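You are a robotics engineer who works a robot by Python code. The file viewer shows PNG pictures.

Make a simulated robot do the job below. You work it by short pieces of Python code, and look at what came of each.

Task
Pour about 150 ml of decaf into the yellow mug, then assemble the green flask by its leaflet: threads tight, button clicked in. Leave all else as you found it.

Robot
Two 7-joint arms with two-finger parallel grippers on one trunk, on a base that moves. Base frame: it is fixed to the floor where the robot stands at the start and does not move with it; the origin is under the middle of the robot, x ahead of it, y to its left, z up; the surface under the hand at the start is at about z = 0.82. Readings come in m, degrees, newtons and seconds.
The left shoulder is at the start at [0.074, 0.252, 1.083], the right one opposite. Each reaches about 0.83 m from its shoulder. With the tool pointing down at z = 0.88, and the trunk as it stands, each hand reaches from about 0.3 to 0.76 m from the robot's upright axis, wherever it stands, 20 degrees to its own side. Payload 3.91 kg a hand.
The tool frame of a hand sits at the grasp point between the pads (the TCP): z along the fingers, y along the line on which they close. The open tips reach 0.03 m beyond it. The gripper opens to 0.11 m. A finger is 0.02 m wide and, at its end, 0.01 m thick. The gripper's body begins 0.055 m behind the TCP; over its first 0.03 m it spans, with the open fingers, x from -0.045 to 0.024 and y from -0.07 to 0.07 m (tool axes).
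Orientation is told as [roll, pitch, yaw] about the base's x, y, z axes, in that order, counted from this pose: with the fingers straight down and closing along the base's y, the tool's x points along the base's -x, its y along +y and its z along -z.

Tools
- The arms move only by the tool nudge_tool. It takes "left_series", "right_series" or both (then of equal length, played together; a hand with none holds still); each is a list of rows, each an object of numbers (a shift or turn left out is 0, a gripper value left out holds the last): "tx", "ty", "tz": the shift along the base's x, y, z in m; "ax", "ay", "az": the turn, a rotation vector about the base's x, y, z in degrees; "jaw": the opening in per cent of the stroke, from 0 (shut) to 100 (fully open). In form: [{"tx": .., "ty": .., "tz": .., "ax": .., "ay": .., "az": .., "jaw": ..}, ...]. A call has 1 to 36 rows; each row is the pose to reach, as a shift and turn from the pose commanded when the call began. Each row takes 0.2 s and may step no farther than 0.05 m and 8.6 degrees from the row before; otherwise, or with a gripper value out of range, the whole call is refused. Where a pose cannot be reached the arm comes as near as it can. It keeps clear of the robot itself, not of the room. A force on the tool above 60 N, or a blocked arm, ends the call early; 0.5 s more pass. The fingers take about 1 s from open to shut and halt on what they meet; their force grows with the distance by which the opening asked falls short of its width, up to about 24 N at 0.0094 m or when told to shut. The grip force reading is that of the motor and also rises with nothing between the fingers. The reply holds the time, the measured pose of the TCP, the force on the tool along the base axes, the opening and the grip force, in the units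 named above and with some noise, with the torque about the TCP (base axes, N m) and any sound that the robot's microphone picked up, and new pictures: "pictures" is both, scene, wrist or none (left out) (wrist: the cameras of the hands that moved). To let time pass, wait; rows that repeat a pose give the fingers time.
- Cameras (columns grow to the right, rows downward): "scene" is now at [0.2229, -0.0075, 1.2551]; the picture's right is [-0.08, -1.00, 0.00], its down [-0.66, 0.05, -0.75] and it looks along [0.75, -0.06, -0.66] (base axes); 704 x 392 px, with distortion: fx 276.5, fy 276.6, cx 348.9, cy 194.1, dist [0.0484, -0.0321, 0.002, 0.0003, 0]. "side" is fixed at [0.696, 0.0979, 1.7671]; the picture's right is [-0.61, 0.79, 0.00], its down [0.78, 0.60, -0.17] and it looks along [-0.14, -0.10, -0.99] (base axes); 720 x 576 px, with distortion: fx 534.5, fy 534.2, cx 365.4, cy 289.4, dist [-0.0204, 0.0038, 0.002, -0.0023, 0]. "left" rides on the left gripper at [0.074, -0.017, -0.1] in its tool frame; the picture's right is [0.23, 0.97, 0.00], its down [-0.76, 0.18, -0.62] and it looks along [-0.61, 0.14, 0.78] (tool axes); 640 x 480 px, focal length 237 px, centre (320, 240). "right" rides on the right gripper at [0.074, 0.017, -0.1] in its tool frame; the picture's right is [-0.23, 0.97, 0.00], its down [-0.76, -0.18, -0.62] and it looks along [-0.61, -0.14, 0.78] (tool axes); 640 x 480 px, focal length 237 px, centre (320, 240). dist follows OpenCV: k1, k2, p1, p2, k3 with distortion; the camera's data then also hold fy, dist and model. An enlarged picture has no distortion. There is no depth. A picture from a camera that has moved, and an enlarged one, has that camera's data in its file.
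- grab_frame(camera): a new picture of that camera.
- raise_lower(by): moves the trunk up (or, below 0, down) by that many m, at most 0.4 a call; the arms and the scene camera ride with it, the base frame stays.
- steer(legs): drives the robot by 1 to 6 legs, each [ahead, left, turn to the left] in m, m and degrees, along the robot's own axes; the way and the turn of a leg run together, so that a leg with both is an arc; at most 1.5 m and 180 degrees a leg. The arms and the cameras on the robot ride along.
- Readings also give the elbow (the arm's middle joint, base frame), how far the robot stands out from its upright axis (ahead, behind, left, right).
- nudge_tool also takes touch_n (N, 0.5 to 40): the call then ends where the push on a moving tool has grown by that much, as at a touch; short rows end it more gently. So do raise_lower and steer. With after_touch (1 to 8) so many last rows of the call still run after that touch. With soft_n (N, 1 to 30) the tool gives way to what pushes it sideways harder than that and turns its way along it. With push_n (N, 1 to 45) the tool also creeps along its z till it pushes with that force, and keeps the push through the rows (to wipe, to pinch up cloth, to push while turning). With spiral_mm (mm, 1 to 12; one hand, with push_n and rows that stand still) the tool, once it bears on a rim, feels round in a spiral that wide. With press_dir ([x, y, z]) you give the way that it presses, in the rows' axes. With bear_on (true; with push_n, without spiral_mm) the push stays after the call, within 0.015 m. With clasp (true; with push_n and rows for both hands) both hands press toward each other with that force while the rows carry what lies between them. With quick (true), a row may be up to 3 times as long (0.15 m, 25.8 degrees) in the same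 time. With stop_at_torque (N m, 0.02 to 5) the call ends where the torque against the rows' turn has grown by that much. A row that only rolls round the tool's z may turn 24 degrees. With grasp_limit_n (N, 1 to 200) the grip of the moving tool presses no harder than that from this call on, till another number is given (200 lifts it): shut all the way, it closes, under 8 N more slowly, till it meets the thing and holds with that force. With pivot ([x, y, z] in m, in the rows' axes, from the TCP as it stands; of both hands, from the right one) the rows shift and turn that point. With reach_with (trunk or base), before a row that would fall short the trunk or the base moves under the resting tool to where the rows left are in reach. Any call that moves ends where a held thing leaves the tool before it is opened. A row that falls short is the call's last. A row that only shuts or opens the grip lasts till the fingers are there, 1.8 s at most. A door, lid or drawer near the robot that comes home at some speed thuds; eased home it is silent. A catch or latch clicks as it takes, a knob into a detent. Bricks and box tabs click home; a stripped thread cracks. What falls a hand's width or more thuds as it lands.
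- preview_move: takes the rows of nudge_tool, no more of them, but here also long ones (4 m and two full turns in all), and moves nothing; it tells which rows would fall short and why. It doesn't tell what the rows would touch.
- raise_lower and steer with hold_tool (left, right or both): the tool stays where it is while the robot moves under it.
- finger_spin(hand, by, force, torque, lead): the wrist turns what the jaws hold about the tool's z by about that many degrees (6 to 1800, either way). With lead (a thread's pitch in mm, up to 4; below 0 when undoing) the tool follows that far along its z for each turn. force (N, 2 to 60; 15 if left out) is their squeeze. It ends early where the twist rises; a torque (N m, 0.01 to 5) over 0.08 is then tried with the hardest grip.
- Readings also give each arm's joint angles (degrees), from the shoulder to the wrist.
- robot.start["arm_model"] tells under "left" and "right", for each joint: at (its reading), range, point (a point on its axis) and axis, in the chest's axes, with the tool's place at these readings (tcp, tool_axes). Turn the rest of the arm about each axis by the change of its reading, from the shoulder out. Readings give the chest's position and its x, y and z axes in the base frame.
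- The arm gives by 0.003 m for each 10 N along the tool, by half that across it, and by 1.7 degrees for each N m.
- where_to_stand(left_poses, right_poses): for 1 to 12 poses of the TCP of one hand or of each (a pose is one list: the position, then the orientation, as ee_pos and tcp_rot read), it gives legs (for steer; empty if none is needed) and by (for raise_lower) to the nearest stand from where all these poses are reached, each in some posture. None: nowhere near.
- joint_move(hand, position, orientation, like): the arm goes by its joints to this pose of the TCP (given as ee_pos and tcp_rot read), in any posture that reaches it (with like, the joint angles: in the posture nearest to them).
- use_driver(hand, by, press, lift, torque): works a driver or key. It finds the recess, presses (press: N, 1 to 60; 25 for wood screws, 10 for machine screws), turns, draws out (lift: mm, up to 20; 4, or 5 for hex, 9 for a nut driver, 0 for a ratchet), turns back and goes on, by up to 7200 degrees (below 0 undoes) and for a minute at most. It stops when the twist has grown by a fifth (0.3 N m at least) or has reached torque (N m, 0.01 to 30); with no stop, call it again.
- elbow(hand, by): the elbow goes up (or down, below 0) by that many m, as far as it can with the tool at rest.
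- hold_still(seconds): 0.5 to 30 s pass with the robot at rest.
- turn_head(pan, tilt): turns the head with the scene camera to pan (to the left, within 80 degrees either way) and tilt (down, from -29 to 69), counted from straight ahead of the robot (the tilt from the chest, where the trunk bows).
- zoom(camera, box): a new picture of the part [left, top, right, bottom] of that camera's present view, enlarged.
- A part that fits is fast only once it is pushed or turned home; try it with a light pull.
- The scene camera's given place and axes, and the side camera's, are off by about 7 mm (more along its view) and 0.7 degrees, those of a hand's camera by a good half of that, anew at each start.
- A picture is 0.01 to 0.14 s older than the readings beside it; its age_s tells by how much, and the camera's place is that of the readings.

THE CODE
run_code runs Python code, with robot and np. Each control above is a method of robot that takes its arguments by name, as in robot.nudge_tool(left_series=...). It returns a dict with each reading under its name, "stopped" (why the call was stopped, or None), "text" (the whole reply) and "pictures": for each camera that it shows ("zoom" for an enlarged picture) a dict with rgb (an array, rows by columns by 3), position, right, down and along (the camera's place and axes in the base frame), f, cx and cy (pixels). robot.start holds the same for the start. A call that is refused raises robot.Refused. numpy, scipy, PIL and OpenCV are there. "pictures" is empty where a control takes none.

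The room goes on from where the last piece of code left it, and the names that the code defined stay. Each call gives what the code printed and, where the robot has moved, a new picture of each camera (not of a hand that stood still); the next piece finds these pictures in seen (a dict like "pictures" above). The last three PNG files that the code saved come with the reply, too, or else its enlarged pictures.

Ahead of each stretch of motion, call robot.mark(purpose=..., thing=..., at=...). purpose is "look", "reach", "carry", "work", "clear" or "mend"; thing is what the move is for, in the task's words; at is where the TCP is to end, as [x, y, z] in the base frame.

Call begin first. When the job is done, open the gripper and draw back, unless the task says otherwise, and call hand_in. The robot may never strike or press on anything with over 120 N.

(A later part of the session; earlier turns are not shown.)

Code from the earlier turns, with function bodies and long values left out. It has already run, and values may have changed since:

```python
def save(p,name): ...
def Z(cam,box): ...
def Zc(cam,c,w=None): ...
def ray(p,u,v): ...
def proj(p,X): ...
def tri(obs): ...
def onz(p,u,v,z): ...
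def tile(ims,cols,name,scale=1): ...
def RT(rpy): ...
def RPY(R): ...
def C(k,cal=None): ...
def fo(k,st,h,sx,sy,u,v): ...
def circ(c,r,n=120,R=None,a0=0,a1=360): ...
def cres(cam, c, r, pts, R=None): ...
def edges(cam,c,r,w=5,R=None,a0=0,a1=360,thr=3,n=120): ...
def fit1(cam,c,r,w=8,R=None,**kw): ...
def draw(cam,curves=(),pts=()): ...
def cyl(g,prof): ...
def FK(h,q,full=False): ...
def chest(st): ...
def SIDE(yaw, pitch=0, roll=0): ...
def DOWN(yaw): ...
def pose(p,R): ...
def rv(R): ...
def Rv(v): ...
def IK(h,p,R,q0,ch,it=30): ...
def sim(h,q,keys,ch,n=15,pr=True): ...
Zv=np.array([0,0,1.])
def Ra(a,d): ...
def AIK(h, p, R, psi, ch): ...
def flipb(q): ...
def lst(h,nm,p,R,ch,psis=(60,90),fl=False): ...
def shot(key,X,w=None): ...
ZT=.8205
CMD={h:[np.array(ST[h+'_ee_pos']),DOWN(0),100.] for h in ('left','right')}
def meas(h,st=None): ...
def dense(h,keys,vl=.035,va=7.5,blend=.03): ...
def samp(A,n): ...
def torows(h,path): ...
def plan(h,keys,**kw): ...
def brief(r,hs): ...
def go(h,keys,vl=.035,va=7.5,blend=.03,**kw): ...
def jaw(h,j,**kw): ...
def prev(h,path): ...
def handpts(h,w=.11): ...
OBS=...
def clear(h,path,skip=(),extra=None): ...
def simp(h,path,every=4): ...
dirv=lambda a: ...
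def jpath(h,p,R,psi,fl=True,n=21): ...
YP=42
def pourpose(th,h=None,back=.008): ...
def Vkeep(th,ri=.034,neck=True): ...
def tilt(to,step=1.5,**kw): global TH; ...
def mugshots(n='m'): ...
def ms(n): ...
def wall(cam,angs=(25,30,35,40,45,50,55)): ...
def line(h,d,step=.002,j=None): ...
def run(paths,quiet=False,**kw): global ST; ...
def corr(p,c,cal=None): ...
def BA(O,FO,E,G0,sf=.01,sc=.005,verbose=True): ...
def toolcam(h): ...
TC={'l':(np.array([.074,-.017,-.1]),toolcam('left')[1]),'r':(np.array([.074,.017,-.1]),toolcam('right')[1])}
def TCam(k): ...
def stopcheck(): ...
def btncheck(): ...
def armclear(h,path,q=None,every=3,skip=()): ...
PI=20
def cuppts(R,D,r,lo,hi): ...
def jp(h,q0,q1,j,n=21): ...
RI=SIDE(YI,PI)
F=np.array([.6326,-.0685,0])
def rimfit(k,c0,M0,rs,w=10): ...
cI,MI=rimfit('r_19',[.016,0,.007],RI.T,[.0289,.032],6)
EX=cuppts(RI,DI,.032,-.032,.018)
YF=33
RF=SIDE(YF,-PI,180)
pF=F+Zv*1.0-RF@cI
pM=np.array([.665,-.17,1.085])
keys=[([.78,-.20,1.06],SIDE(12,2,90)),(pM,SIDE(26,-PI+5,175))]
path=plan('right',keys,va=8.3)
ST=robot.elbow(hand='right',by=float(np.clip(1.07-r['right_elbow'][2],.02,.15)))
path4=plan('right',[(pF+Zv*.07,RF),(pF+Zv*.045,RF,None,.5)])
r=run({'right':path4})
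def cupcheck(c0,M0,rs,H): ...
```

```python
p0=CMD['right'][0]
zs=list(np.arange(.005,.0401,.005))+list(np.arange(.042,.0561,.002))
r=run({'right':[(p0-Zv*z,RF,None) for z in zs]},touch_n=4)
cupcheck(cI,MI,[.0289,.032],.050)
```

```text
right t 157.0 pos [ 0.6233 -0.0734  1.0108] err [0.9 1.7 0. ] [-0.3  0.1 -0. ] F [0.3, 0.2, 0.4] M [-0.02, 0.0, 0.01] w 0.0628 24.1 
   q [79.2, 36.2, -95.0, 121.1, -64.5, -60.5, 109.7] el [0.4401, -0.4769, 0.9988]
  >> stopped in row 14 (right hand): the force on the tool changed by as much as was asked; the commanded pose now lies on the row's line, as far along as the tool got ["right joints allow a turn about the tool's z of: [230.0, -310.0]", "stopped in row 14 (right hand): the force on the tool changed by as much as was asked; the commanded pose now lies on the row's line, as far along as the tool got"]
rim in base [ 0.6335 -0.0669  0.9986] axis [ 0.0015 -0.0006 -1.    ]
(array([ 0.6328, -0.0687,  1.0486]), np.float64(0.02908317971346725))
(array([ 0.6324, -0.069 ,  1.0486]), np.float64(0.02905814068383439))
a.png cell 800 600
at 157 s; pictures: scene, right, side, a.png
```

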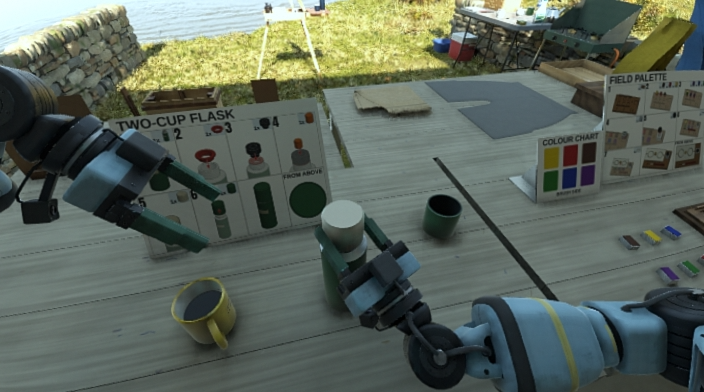

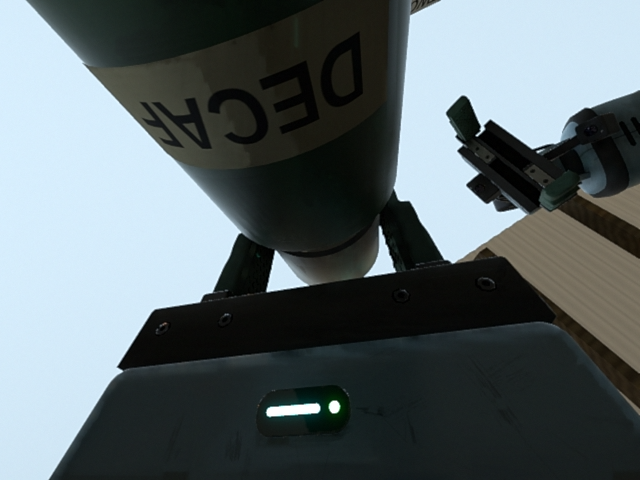

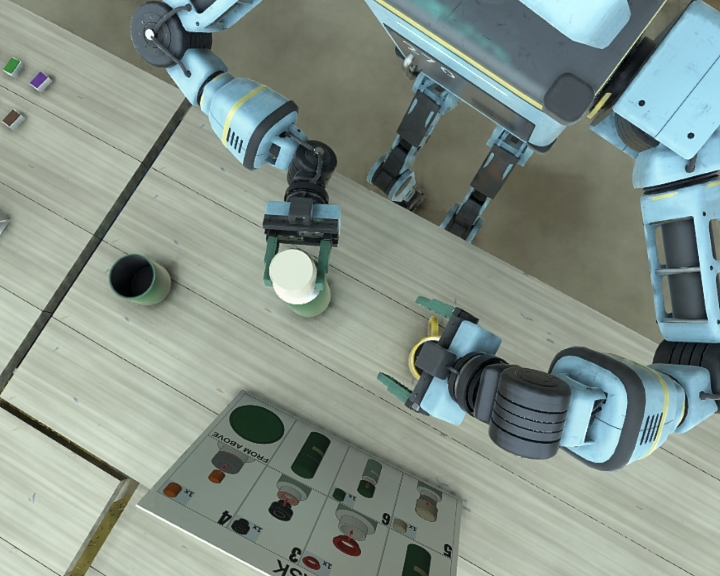

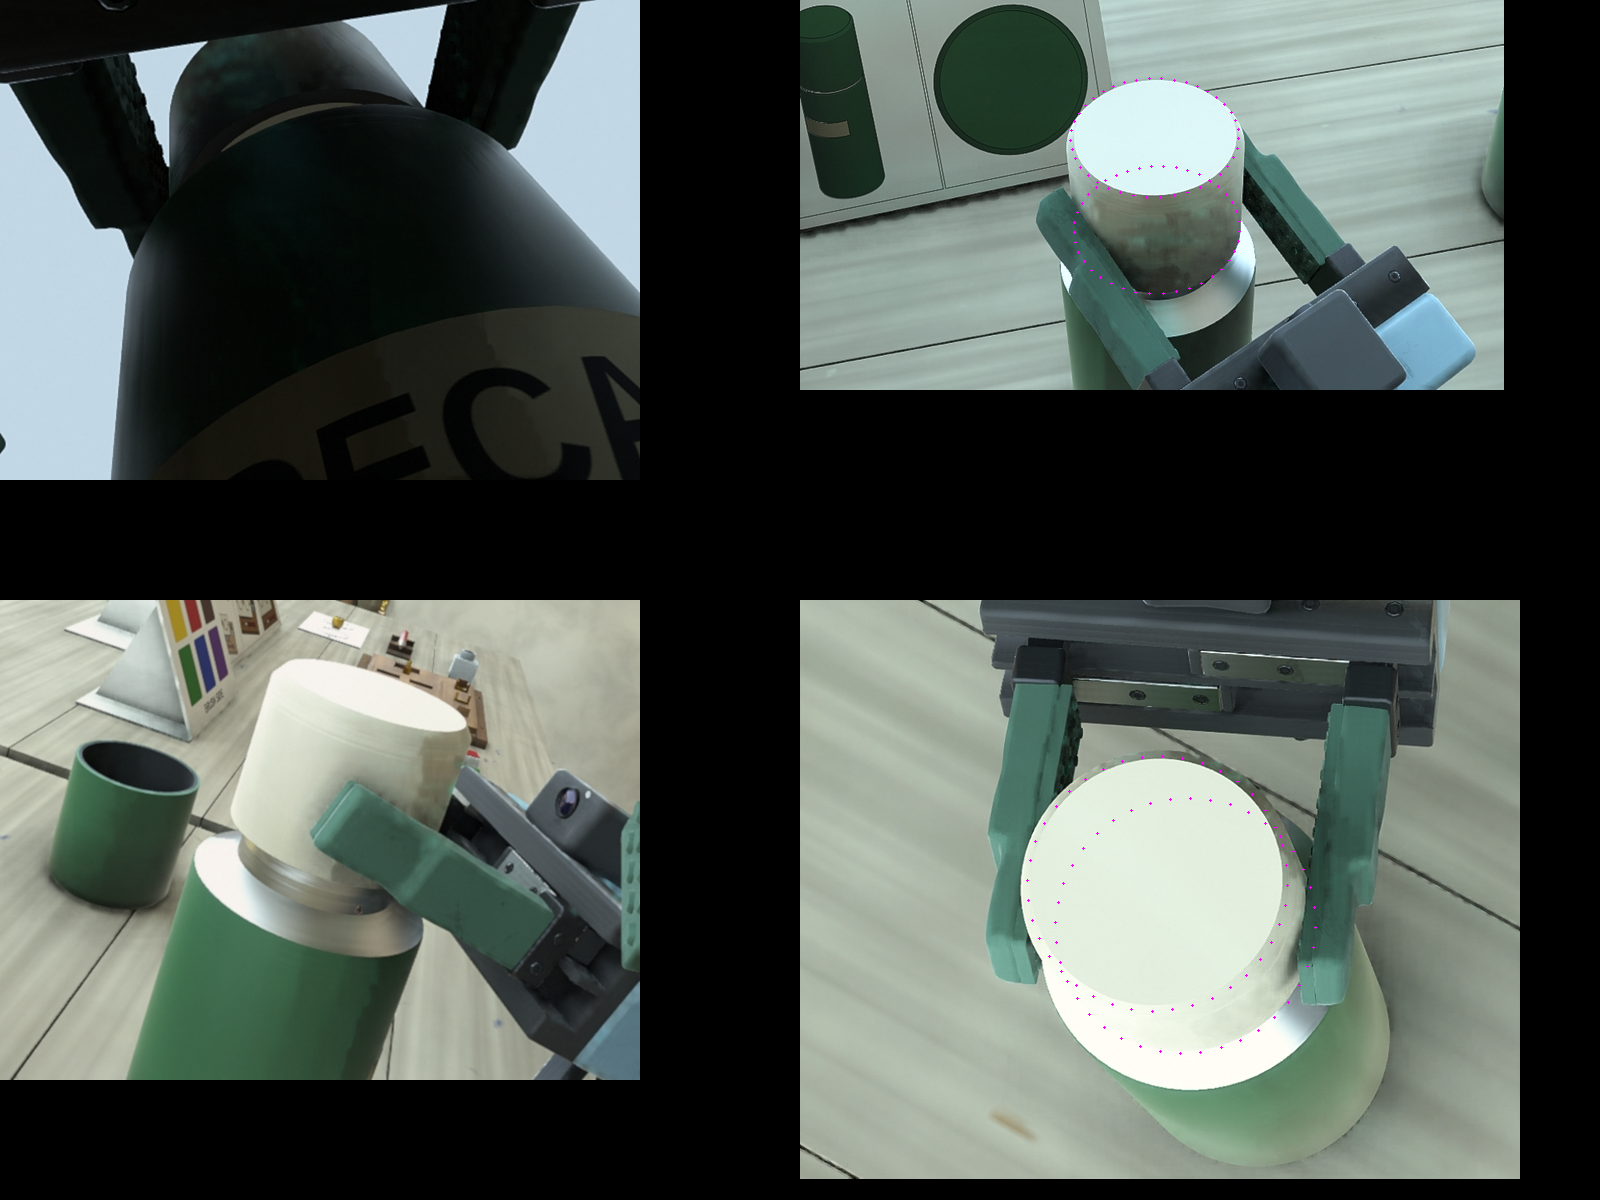

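```python
Mc=TC['r'][1]
cube=np.array([[a,b,c] for a in (-.014,.014) for b in (-.014,.014) for c in (-.03,.002)])@Mc.T+TC['r'][0]
def cubeedges(p,R):
    X=cube@R.T+p
    return [np.linspace(X[i],X[j],15) for i in range(8) for j in range(i) if bin(i^j).count('1')==1]
p,R=meas('right'); b=shot('s_21',p+R@cube.mean(0)); l=shot('l_21',p+R@cube.mean(0),160)
tile([draw(b,cubeedges(p,R)),draw(C('s_m0'),cubeedges(np.array([0.6765,0.0873,0.9516]),SIDE(YP,0,-84.5))),draw(C('l_13'),cubeedges(np.array([0.6341,-0.0667,0.9063]),SIDE(45))),draw(C('s_17'),cubeedges(np.array([0.9305,-0.1954,0.8561]),RI))],2,'a.png')
print(cube)
for k in ['s_22','t_22']:
    cam=shot(k,[.7894,-.3125,.898]); print(fit1(cam,[.7894,-.3125,.898],.0385,3)[:2],fit1(cam,[.7894,-.3125,.898],.035,3)[:2])
```

```text
a.png cell 800 500
[[ 0.1061  0.0101 -0.1147]
 [ 0.0867  0.0056 -0.0897]
 [ 0.0847  0.0051 -0.1322]
 [ 0.0653  0.0006 -0.1071]
 [ 0.0996  0.0374 -0.1148]
 [ 0.0802  0.0329 -0.0897]
 [ 0.0783  0.0323 -0.1322]
 [ 0.0589  0.0278 -0.1072]]
(array([ 0.7898, -0.312 ,  0.898 ]), np.float64(0.03884726039376145)) (array([ 0.7901, -0.3121,  0.898 ]), np.float64(0.03535842090247531))
(array([ 0.7896, -0.312 ,  0.898 ]), np.float64(0.03901701552961878)) (array([ 0.7896, -0.312 ,  0.898 ]), np.float64(0.03542530905920611))
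at 157 s; pictures: a.png
```

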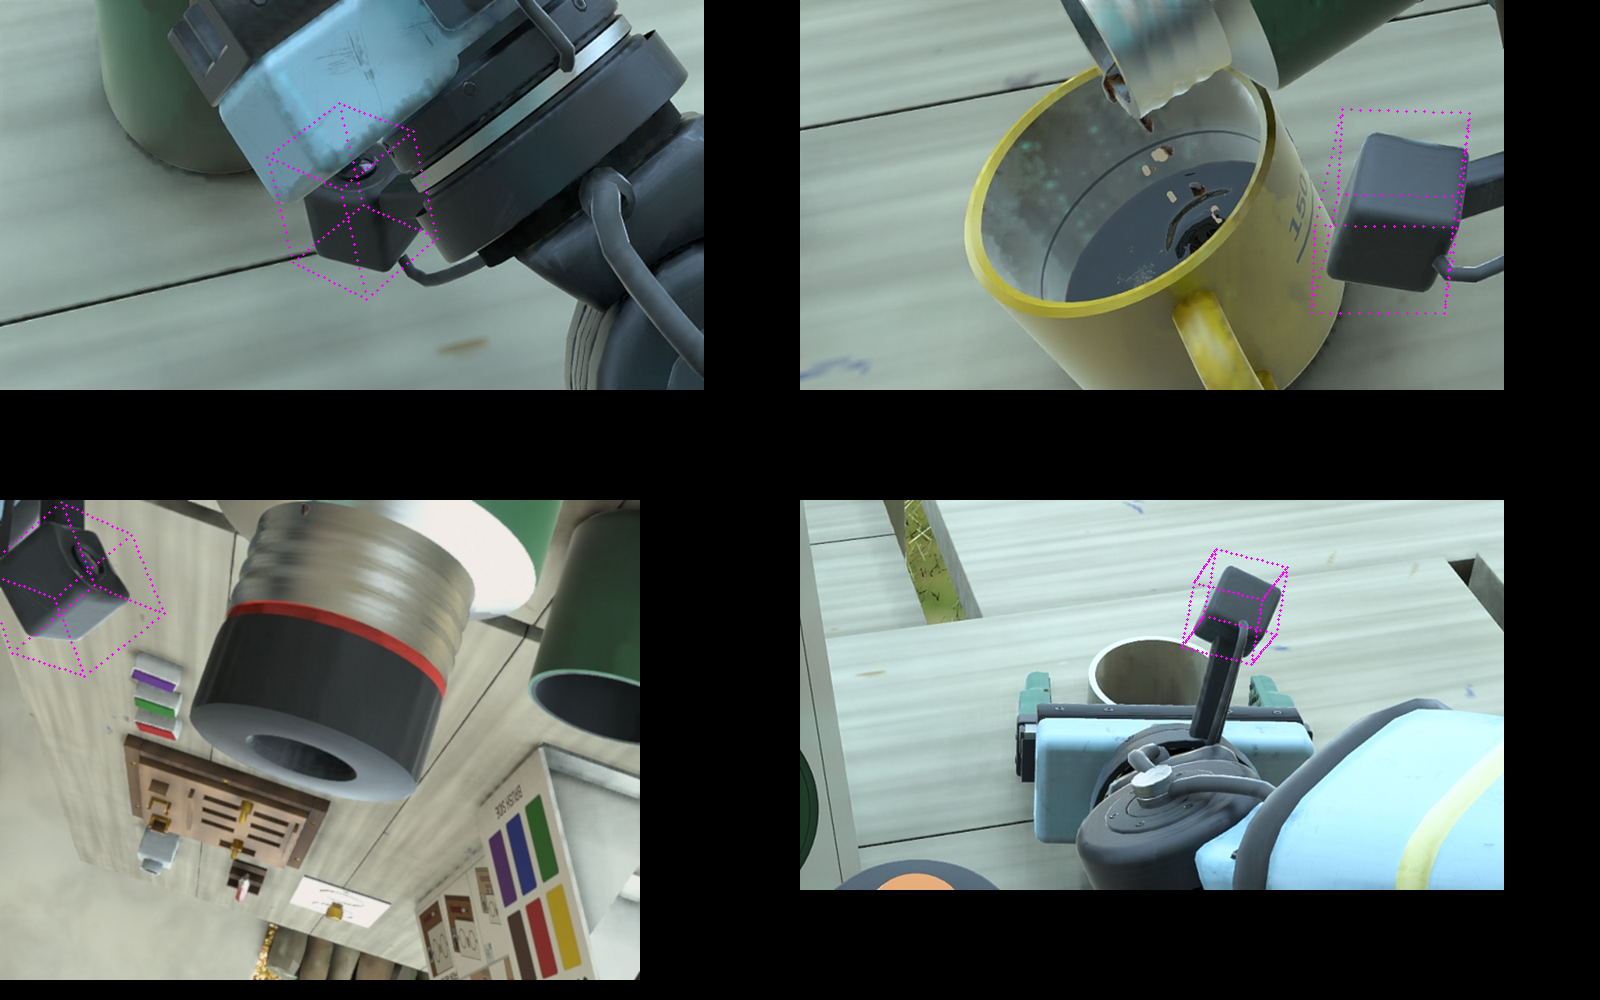

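```python
def handpts(h,w=.11):
    def box(x,y,z,n=5): return np.array([[a,b,c] for a in np.linspace(*x,n) for b in np.linspace(*y,n) for c in np.linspace(*z,n)])
    L=[box((-.01,.01),(s*w/2,s*(w/2+.011)),(0,.03),4) for s in (1,-1)]+[box((-.011,.011),(s*w/2,s*(w/2+.017)),(-.055,0),4) for s in (1,-1)]
    L+=[box((-.024,.024),(-.07,.07),(-.11,-.055),7),box((-.046,-.024),(-.02,.02),(-.11,-.055),3),cube*[1,1 if h=='right' else -1,1]]
    L+=[circ([0,0,z],.048,16) for z in (-.115,-.14)]+[circ([0,0,z],.055,16) for z in (-.17,-.19,-.22)]
    return np.vstack(L)
OBS['neck']=[F[0],F[1],.032,1.05]; OBS.pop('knob'); OBS['flask']=[F[0],F[1],.039,.981]
OUT=np.array([.7897,-.3120,0]); PO=23; DO=.017; YO=8
RO=SIDE(YO,PO,180); gO=OUT+Zv*(ZT+.0605); pO=gO-DO*RO[:,2]
CMD['right'][2]=90
keys=[(CMD['right'][0]-.07*dirv(YF+3)+Zv*.005,SIDE(YF+3,-12,180),100),([.60,-.23,1.0],SIDE(28,8,180),100),(pO-.07*dirv(YO)+Zv*.045,SIDE(YO+3,PO,180)),(pO+Zv*.008,RO,100,.7)]
path=plan('right',keys); clear('right',path+[(pO,RO,100)]); q=armclear('right',path+[(pO,RO,100)])
sv=CMD['right']; CMD['right']=[pO,RO,70]
YG=40; RG2=SIDE(YG,-PO,0); pG2=F+Zv*(.985+.017)-DO*RG2[:,2]
EXO=cuppts(RO,DO,.039,-.06,.017)
keys2=[(pO+[-.003,0,.06],RO),([.74,-.25,1.03],SIDE(22,5,100)),([.67,-.16,1.10],SIDE(35,-18,12)),(pG2+Zv*.10,RG2),(pG2+Zv*.075,RG2,None,.5)]
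path2=plan('right',keys2,va=8.3); clear('right',path2[1:],skip=['out'],extra=EXO); armclear('right',path2+[(pG2,RG2,70)],q,skip=['out']); clear('right',[(pG2,RG2,100)])
CMD['right']=sv; CMD['right'][2]=0
```

```text
{'table': (0.014, 15), 'flask': (0.025, 0), 'out': (0.016, 13), 'neck': (0.018, 0)}
0 [ 79.  38. -95. 123. -64. -60. 109.] [ 0.44 -0.48  1.  ] 0.0
3 [ 82.  55. -98. 140. -50. -56. 103.] [ 0.39 -0.56  1.05] 0.0
6 [ 91.  69. -99. 139. -26. -48.  98.] [ 0.34 -0.6   1.1 ] 0.0
9 [  95.   67. -100.  126.  -10.  -46.   95.] [ 0.36 -0.6   1.11] 0.0
12 [  95.   58. -100.  110.   -6.  -44.   95.] [ 0.4  -0.57  1.1 ] 0.0
15 [ 94.  53. -99. 103.  -8. -43.  97.] [ 0.41 -0.55  1.08] 0.0
arm {'table': (0.073, 0)}
{'table': (0.04, 0), 'flask': (0.027, 27), 'neck': (0.012, 27)}
0 [ 95.  54. -99. 104.  -6. -43.  96.] [ 0.41 -0.55  1.09] 0.0
3 [ 103.   56. -102.  112.   -3.  -47.   84.] [ 0.41 -0.56  1.12] 0.0
6 [ 107.   56. -107.  115.  -12.  -50.   69.] [ 0.41 -0.56  1.13] 0.0
9 [ 112.   56. -112.  117.  -20.  -48.   54.] [ 0.42 -0.56  1.15] 0.0
12 [ 118.   55. -118.  119.  -26.  -46.   37.] [ 0.42 -0.56  1.17] 0.0
15 [ 120.   52. -122.  123.  -34.  -56.   20.] [ 0.43 -0.55  1.17] 0.0
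18 [ 123.   48. -127.  125.  -42.  -65.    1.] [ 0.45 -0.53  1.19] 0.0
21 [ 127.   44. -132.  126.  -48.  -69.  -17.] [ 0.46 -0.52  1.2 ] 0.0
24 [ 128.   37. -134.  128.  -52.  -75.  -36.] [ 0.48 -0.48  1.21] 0.0
27 [ 122.   27. -133.  126.  -54.  -83.  -47.] [ 0.51 -0.43  1.19] 0.0
29 [ 112.   23. -137.  117.  -62.  -87.  -44.] [ 0.52 -0.42  1.13] 0.0
arm {'table': (0.046, 29)}
{'table': (0.038, 0), 'flask': (0.009, 0), 'neck': (0.016, 0)}
at 157 s; pictures: none, as the robot has not moved
```

```python
robot.mark(purpose='clear',thing='inner cup',at=keys[0][0].tolist())
jaw('right',90,quiet=True)
robot.mark(purpose='reach',thing='outer cup',at=pO.tolist())
r=go('right',keys[:-1]+[(pO+Zv*.01-.012*dirv(YO),RO,100,.7),(pO,RO,100,.3)])
p,R=meas('right')
a=shot('r_23',OUT+Zv*.86,320); b=shot('s_23',F+Zv*1.02); t=shot('t_23',OUT+Zv*.89); l=shot('l_23',F+Zv*1.02)
c,rr,_=fit1(t,OUT+Zv*.898,.039,4); print(c,rr,R.T@(c-p))
t2=shot('t_24',F+Zv*1.049)
for k in (b,t2): print(fit1(k,F+Zv*1.049,.029,7)[:2])
tile([a,b,t,l['rgb'][::-1,::-1]],2,'a.png')
```

```text
right t 161.3 pos [ 0.7757 -0.3129  0.8904] err [1.5 1.3 2.8] [ 0.1  0.3 -0.1] F [-0.5, -0.4, -0.5] M [0.01, -0.01, 0.03] w 0.1091 0.0 
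   q [94.0, 53.3, -99.0, 103.2, -6.3, -42.8, 96.5] el [0.4138, -0.5499, 1.0873]
  >> None ["right joints allow a turn about the tool's z of: [200.0, -310.0]"]
[ 0.7896 -0.3119  0.898 ] 0.03903965997441072 [-0.0125 -0.0009  0.0098]
(array([ 0.6322, -0.0687,  1.049 ]), np.float64(0.0290388639885888))
(array([ 0.6324, -0.0689,  1.049 ]), np.float64(0.029029281203701962))
a.png cell 800 600
at 161 s; pictures: scene, right, side, a.png
```

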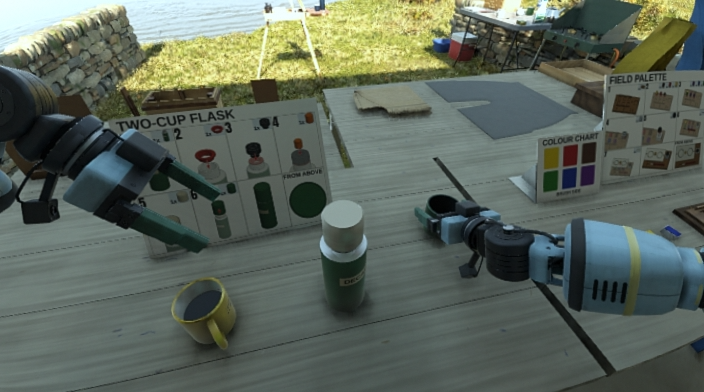

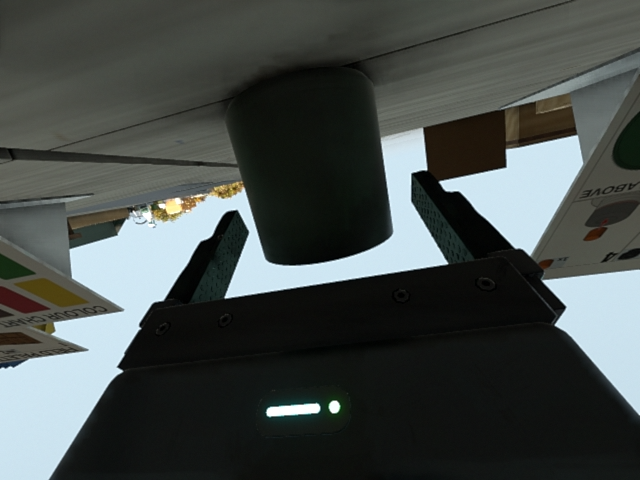

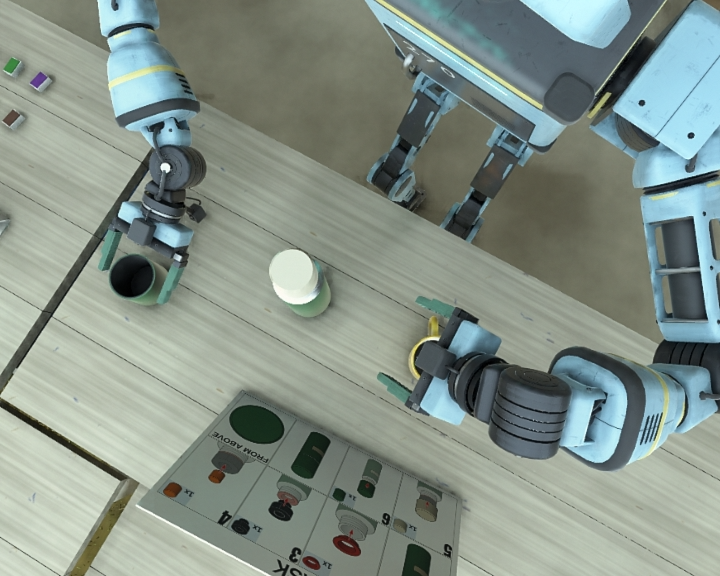

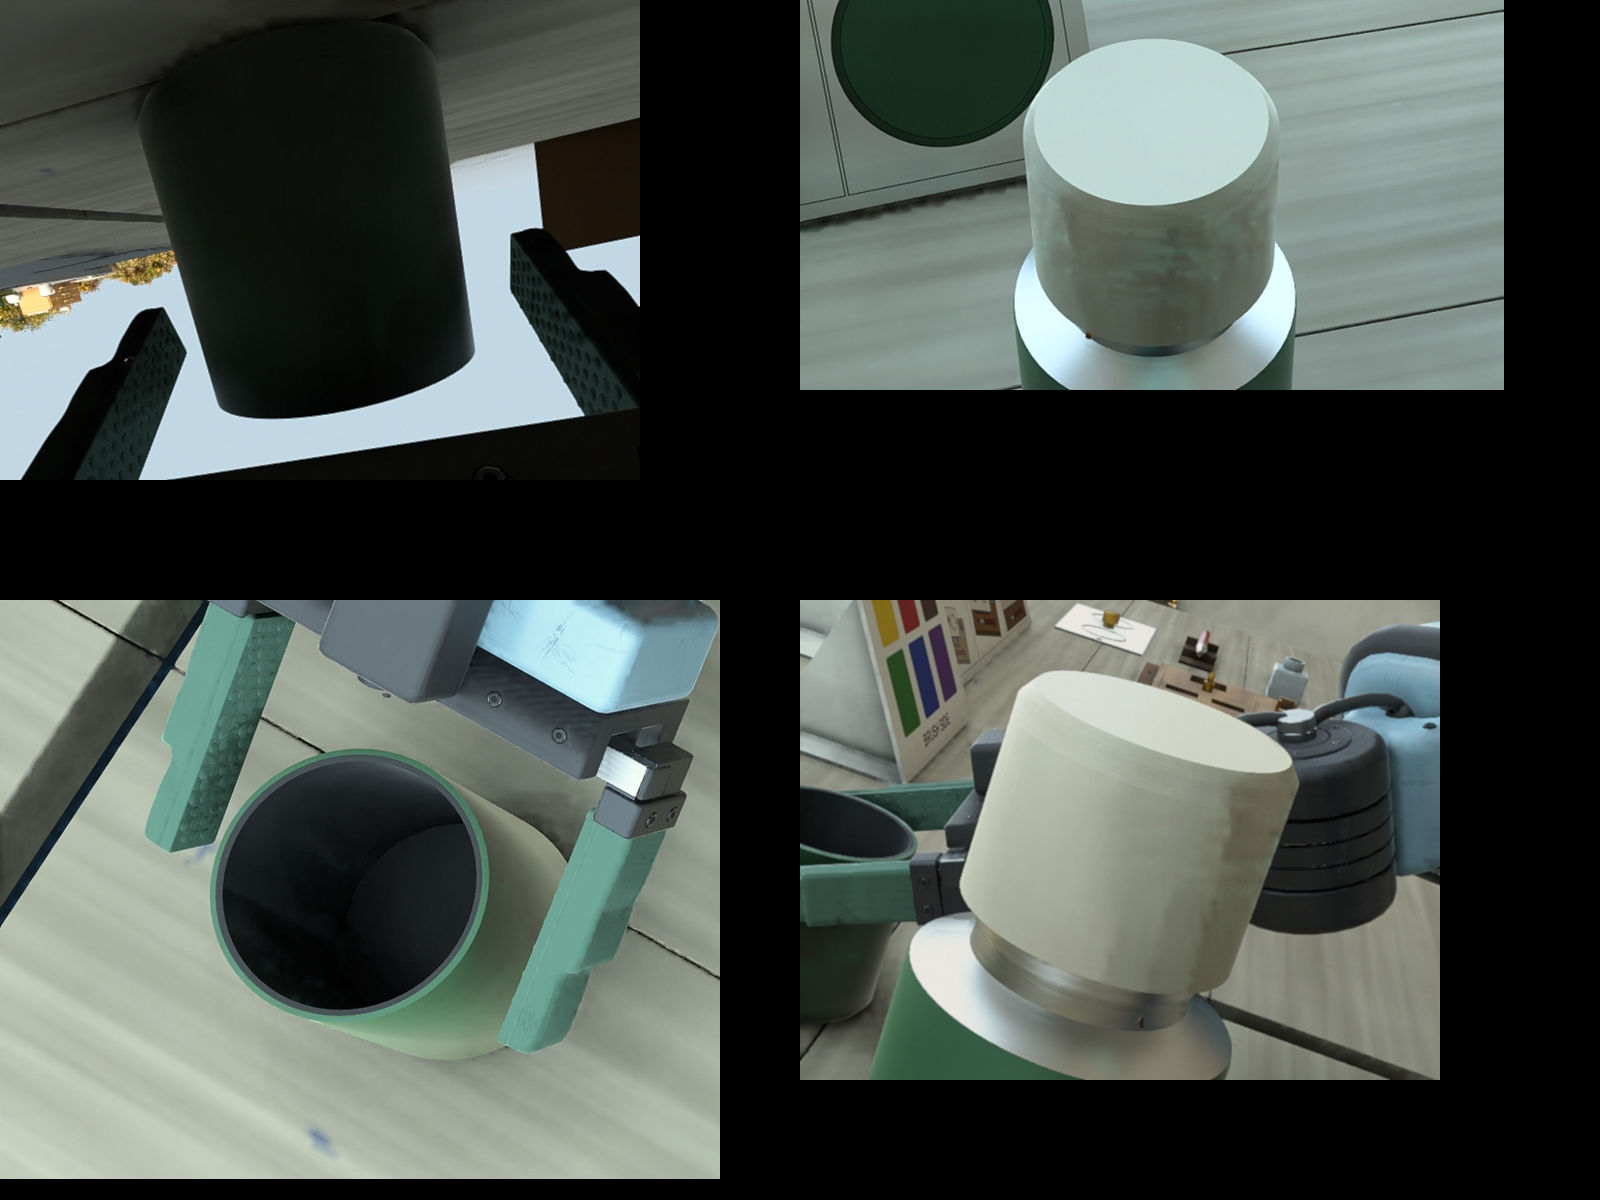

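```python
pO2=pO+[-.001,0,-.002]
r=run({'right':[(pO2,RO,88)]},quiet=True); r=jaw('right',0)
p,R=meas('right')
t=shot('t_23',OUT+Zv*.89); c,rr,_=fit1(t,OUT+Zv*.898,.0354,4); cO=R.T@(c-p); print(c,rr,cO); MO=R.T.copy(); cO[1]=0
shot('r_ref',p+R@[0,0,.02],320)
pG2=F+Zv*.985-RG2@cO
keys2=[(pO+[-.003,0,.06],RO),([.74,-.25,1.03],SIDE(22,5,100)),([.67,-.16,1.10],SIDE(35,-18,12)),(pG2+Zv*.10,RG2),(pG2+Zv*.074,RG2,None,.5)]
path2=plan('right',keys2,va=8.3); clear('right',[(a,b,70) for a,b,_ in path2[1:]],skip=['out'],extra=EXO)
robot.mark(purpose='carry',thing='outer cup',at=pG2.tolist())
r=run({'right':path2}); OBS.pop('out')
cupcheck(cO,MO,[.0354,.039],.0775)
```

```text
right t 163.3 pos [ 0.7745 -0.3127  0.8879] err [1.3 1.5 2.3] [ 0.1  0.3 -0.1] F [0.5, 0.1, 0.3] M [-0.02, 0.0, 0.0] w 0.0768 23.6 
   q [93.5, 53.2, -98.8, 103.0, -6.9, -42.7, 96.7] el [0.4134, -0.5504, 1.0813]
  >> None ["right joints allow a turn about the tool's z of: [200.0, -310.0]"]
[ 0.7896 -0.3119  0.898 ] 0.03545089168248284 [-0.0152 -0.0013  0.0099]
{'table': (0.038, 0), 'flask': (0.026, 27), 'neck': (0.011, 27)}
right t 169.6 pos [ 0.6216 -0.0777  1.0697] err [0.5 0.5 0.5] [ 0.  -0.2  0.1] F [-0.6, -0.2, 0.1] M [0.05, 0.04, -0.02] w 0.0768 23.7 
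   q [113.5, 32.6, -124.0, 125.5, -58.2, -75.4, -51.7] el [0.5019, -0.4628, 1.1419]
  >> None ["right joints allow a turn about the tool's z of: [360.0, -130.0]"]
rim in base [ 0.6331 -0.068   1.0596] axis [ 0.0013 -0.0043 -1.    ]
(array([ 0.633 , -0.0678,  1.1371]), np.float64(0.03612938079408181))
(array([ 0.6334, -0.069 ,  1.1371]), np.float64(0.037068934525704554))
a.png cell 800 600
at 170 s; pictures: scene, right, side, a.png
```

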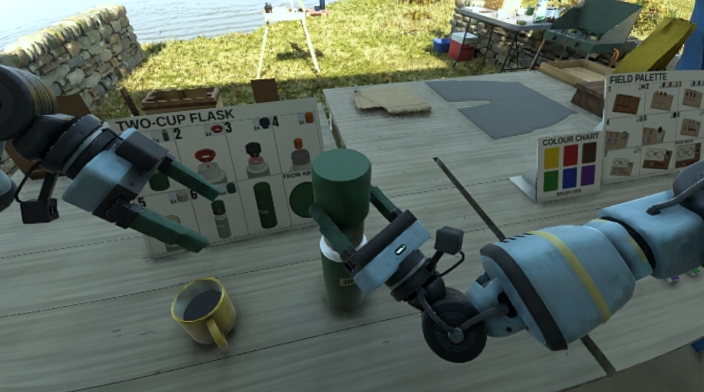

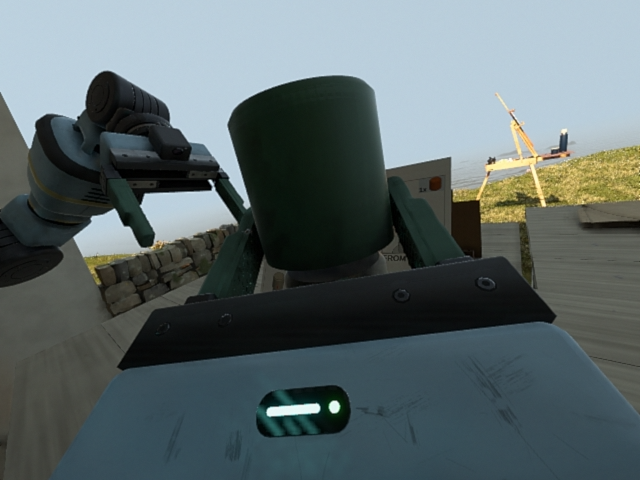

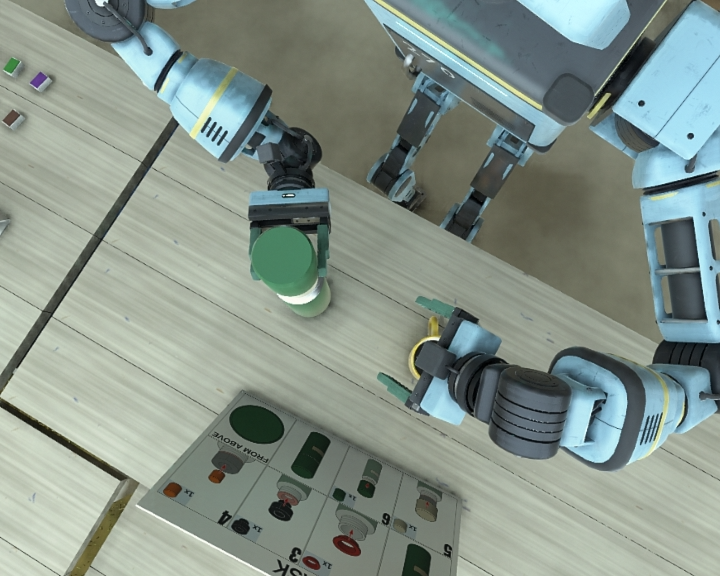

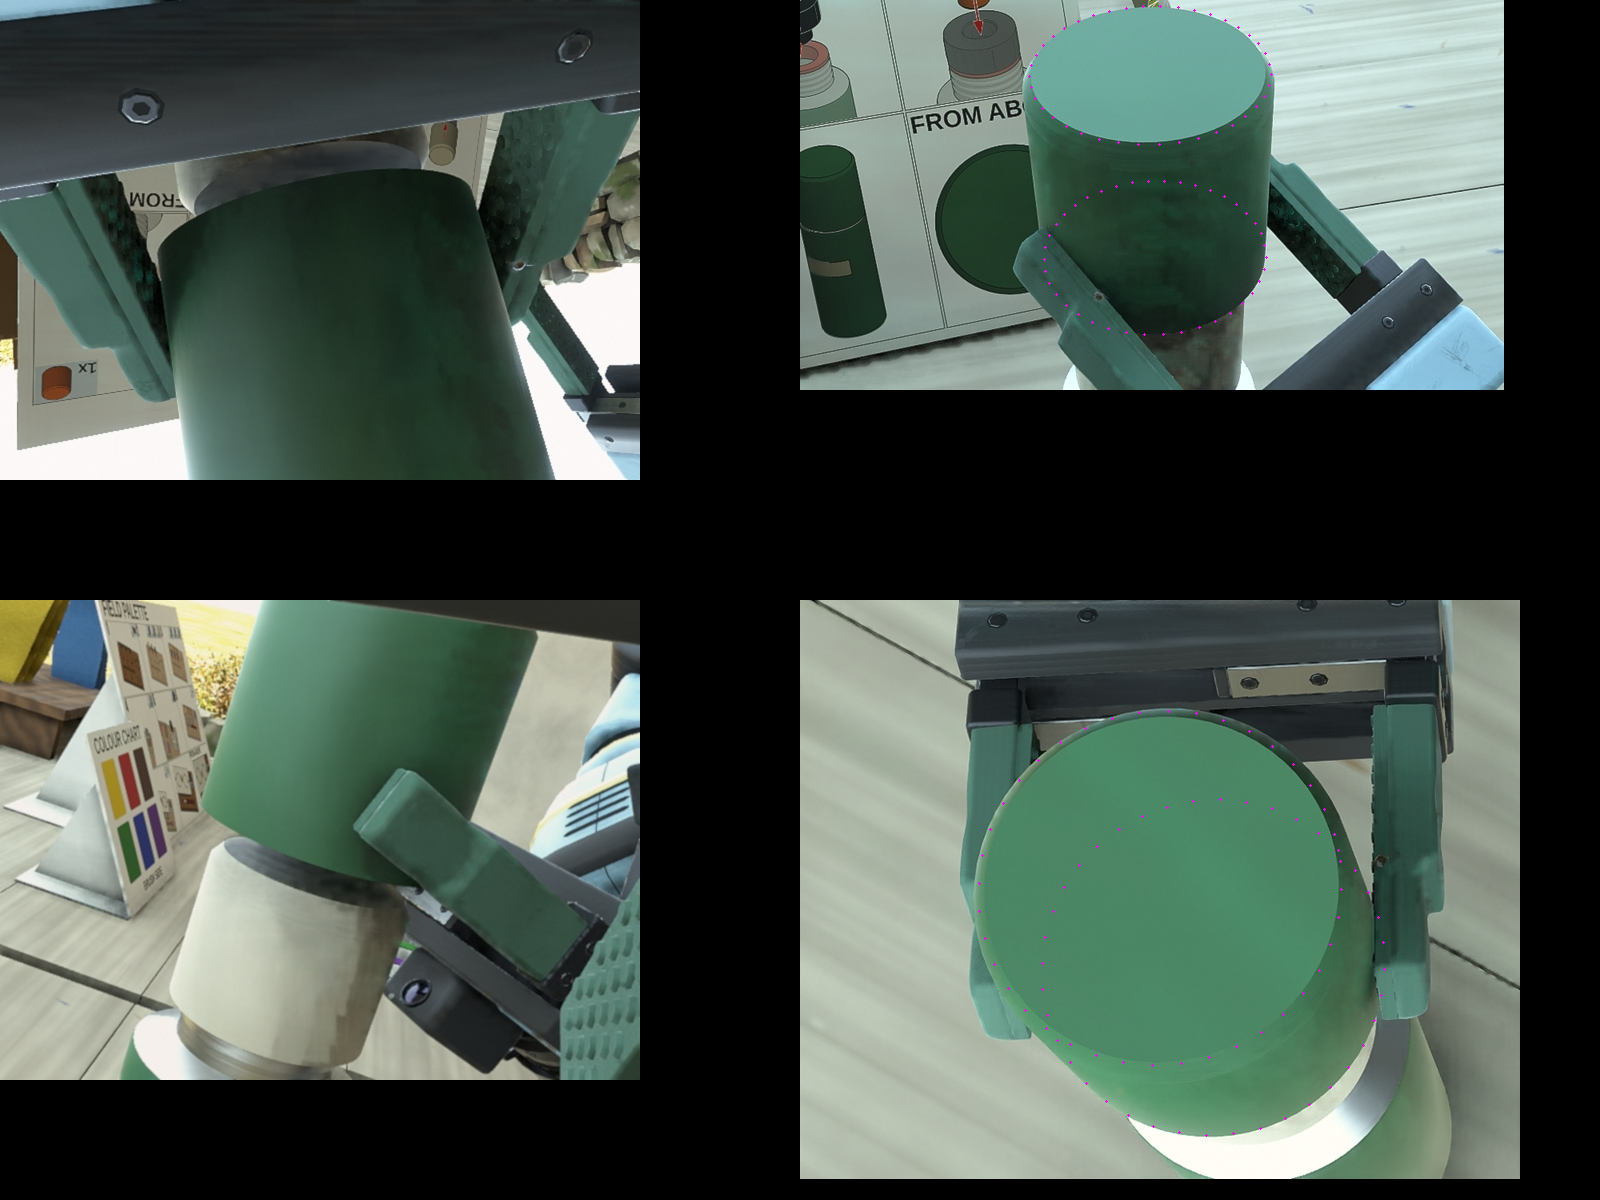

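```python
p0=CMD['right'][0]+[-.0003,-.0004,0]
zs=list(np.arange(.005,.0651,.005))+list(np.arange(.067,.0851,.002))
r=run({'right':[(p0-Zv*z,RG2,None) for z in zs]},touch_n=4)
CMD['right'][0][:2]=p0[:2]
cupcheck(cO,MO,[.0354,.039],.0775)
```

```text
right t 174.0 pos [ 0.6213 -0.0776  0.9966] err [ 0.5  0.9 -0. ] [ 0.3 -0.3  0.1] F [0.7, 0.8, -0.1] M [0.19, 0.03, 0.0] w 0.0768 24.0 
   q [101.3, 31.2, -123.8, 116.3, -68.6, -75.6, -48.7] el [0.4937, -0.4487, 1.0844]
  >> stopped in row 20 (right hand): the force on the tool changed by as much as was asked; the commanded pose now lies on the row's line, as far along as the tool got ["right joints allow a turn about the tool's z of: [230.0, -130.0]", "stopped in row 20 (right hand): the force on the tool changed by as much as was asked; the commanded pose now lies on the row's line, as far along as the tool got"]
rim in base [ 0.6328 -0.0679  0.9865] axis [ 0.0018  0.0006 -1.    ]
(array([ 0.6325, -0.0693,  1.064 ]), np.float64(0.03604629429685935))
(array([ 0.6326, -0.0695,  1.064 ]), np.float64(0.03605063781592142))
a.png cell 800 600
at 174 s; pictures: scene, right, side, a.png
```

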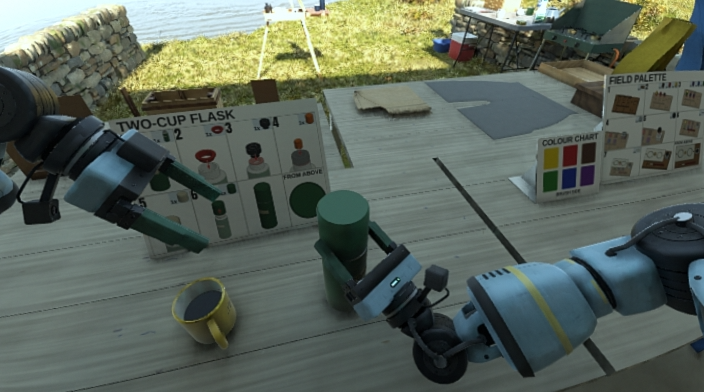

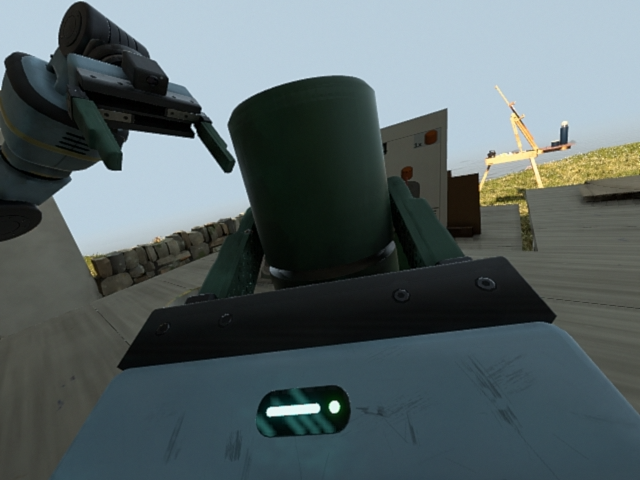

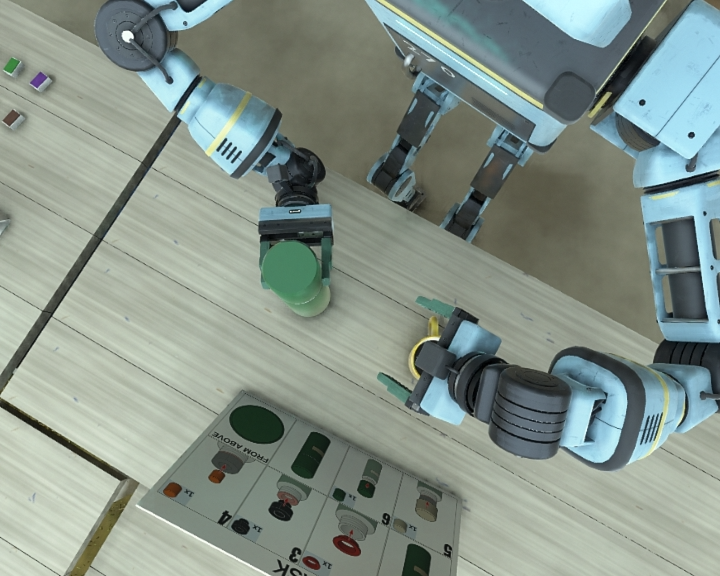

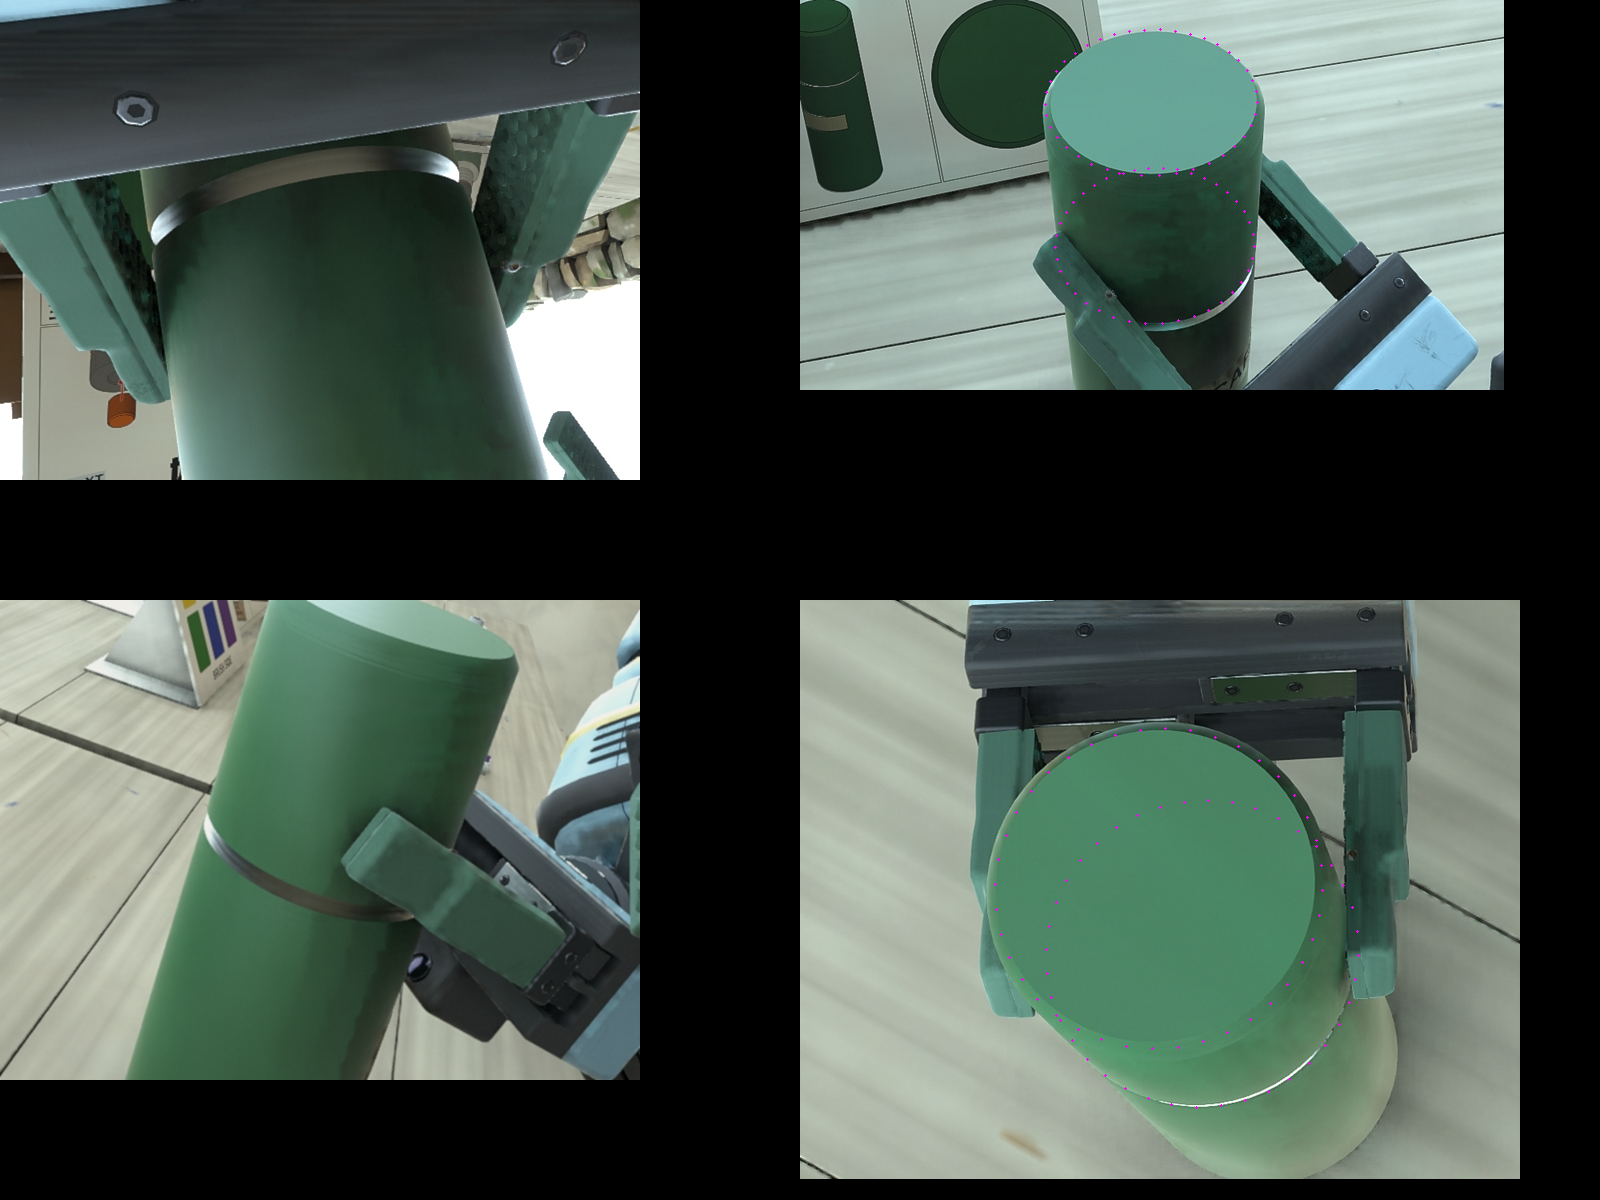

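```python
OBS['flask']=[F[0],F[1],.039,1.065]; OBS.pop('neck')
robot.mark(purpose='clear',thing='outer cup',at=CMD['right'][0].tolist())
jaw('right',100,quiet=True)
b=shot('s_25',F+Zv*1.05,140); t=shot('t_25',F+Zv*1.064)
cs=[fit1(k,F+Zv*1.064,.036,7)[0] for k in (b,t)]; print(cs)
F=np.array([*np.mean(cs,0)[:2],0]); assert np.linalg.norm(cs[0]-cs[1])<.002
path=plan('right',[(F-.014*dirv(41)+Zv*.96,SIDE(41,-10)),(F+Zv*.908,SIDE(42,0))],vl=.025); clear('right',path); armclear('right',path)
robot.mark(purpose='reach',thing='green flask',at=(F+Zv*.908).tolist())
r=run({'right':path}); assert not r['stopped']
r=jaw('right',0)
LD=DOWN(-135)
path=plan('left',[(F+[0,.03,1.125],DOWN(-125),100),(F+Zv*1.105,LD,100),(F+Zv*1.06,LD,100,.6)]); clear('left',path); armclear('left',path); prev('left',path)
b=shot('s_25',F+Zv*1.03,170); t=shot('t_25',F+Zv*1.064); l=shot('l_25',F+Zv*1.0,150)
print([fit1(k,F+Zv*1.064,.036,7)[:2] for k in (b,t)])
tile([b,l['rgb'][::-1,::-1]],2,'a.png')
```

```text
[array([ 0.6325, -0.0694,  1.064 ]), array([ 0.6327, -0.0696,  1.064 ])]
{'table': (0.032, 5), 'flask': (0.011, 0)}
0 [ 102.   31. -124.  117.  -67.  -75.  -49.] [ 0.49 -0.45  1.09] 0.0
3 [ 103.   31. -127.  116.  -55.  -65.  -51.] [ 0.5  -0.45  1.09] 0.0
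5 [ 103.   30. -128.  114.  -52.  -62.  -51.] [ 0.5  -0.45  1.09] 0.0
arm {'table': (0.032, 5)}
right t 176.6 pos [ 0.6311 -0.0697  0.9078] err [-1.5 -0.2 -0.2] [ 0.2  0.  -0.1] F [-0.2, 1.0, -0.7] M [-0.01, -0.04, 0.01] w 0.1096 0.1 
   q [99.7, 31.3, -124.2, 114.1, -52.6, -59.3, -53.6] el [0.4924, -0.4535, 1.0764]
  >> None ["right joints allow a turn about the tool's z of: [360.0, -130.0]"]
right t 177.7 pos [ 0.6312 -0.0698  0.9079] err [-1.4 -0.3 -0.1] [ 0.1  0.  -0.1] F [0.8, 0.2, 1.1] M [0.0, -0.02, -0.01] w 0.0769 23.8 
   q [99.7, 31.3, -124.2, 114.1, -52.6, -59.3, -53.6] el [0.4924, -0.4535, 1.0764]
  >> None ["right joints allow a turn about the tool's z of: [360.0, -130.0]"]
{'flask': (0.015, 11)}
0 [ 91.  49. -47. 108. 106. -87. -22.] [0.43 0.44 1.1 ] 0.0
3 [102.  35. -54. 103. 101. -98. -28.] [0.49 0.37 1.12] 0.0
6 [ 111.   21.  -62.   94.   96. -107.  -38.] [0.53 0.3  1.16] 0.0
9 [ 116.    8.  -69.   84.   91. -112.  -52.] [0.54 0.22 1.19] 0.0
12 [ 112.    6.  -72.   85.   87. -107.  -57.] [0.54 0.21 1.17] 0.0
13 [ 112.    7.  -73.   85.   86. -107.  -57.] [0.54 0.21 1.16] 0.0
arm {}
14 rows: every row is in reach
[(array([ 0.6323, -0.069 ,  1.064 ]), np.float64(0.03603453398319831)), (array([ 0.6324, -0.0692,  1.064 ]), np.float64(0.03605525107581488))]
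a.png cell 800 500
at 178 s; pictures: scene, right, side, a.png
```

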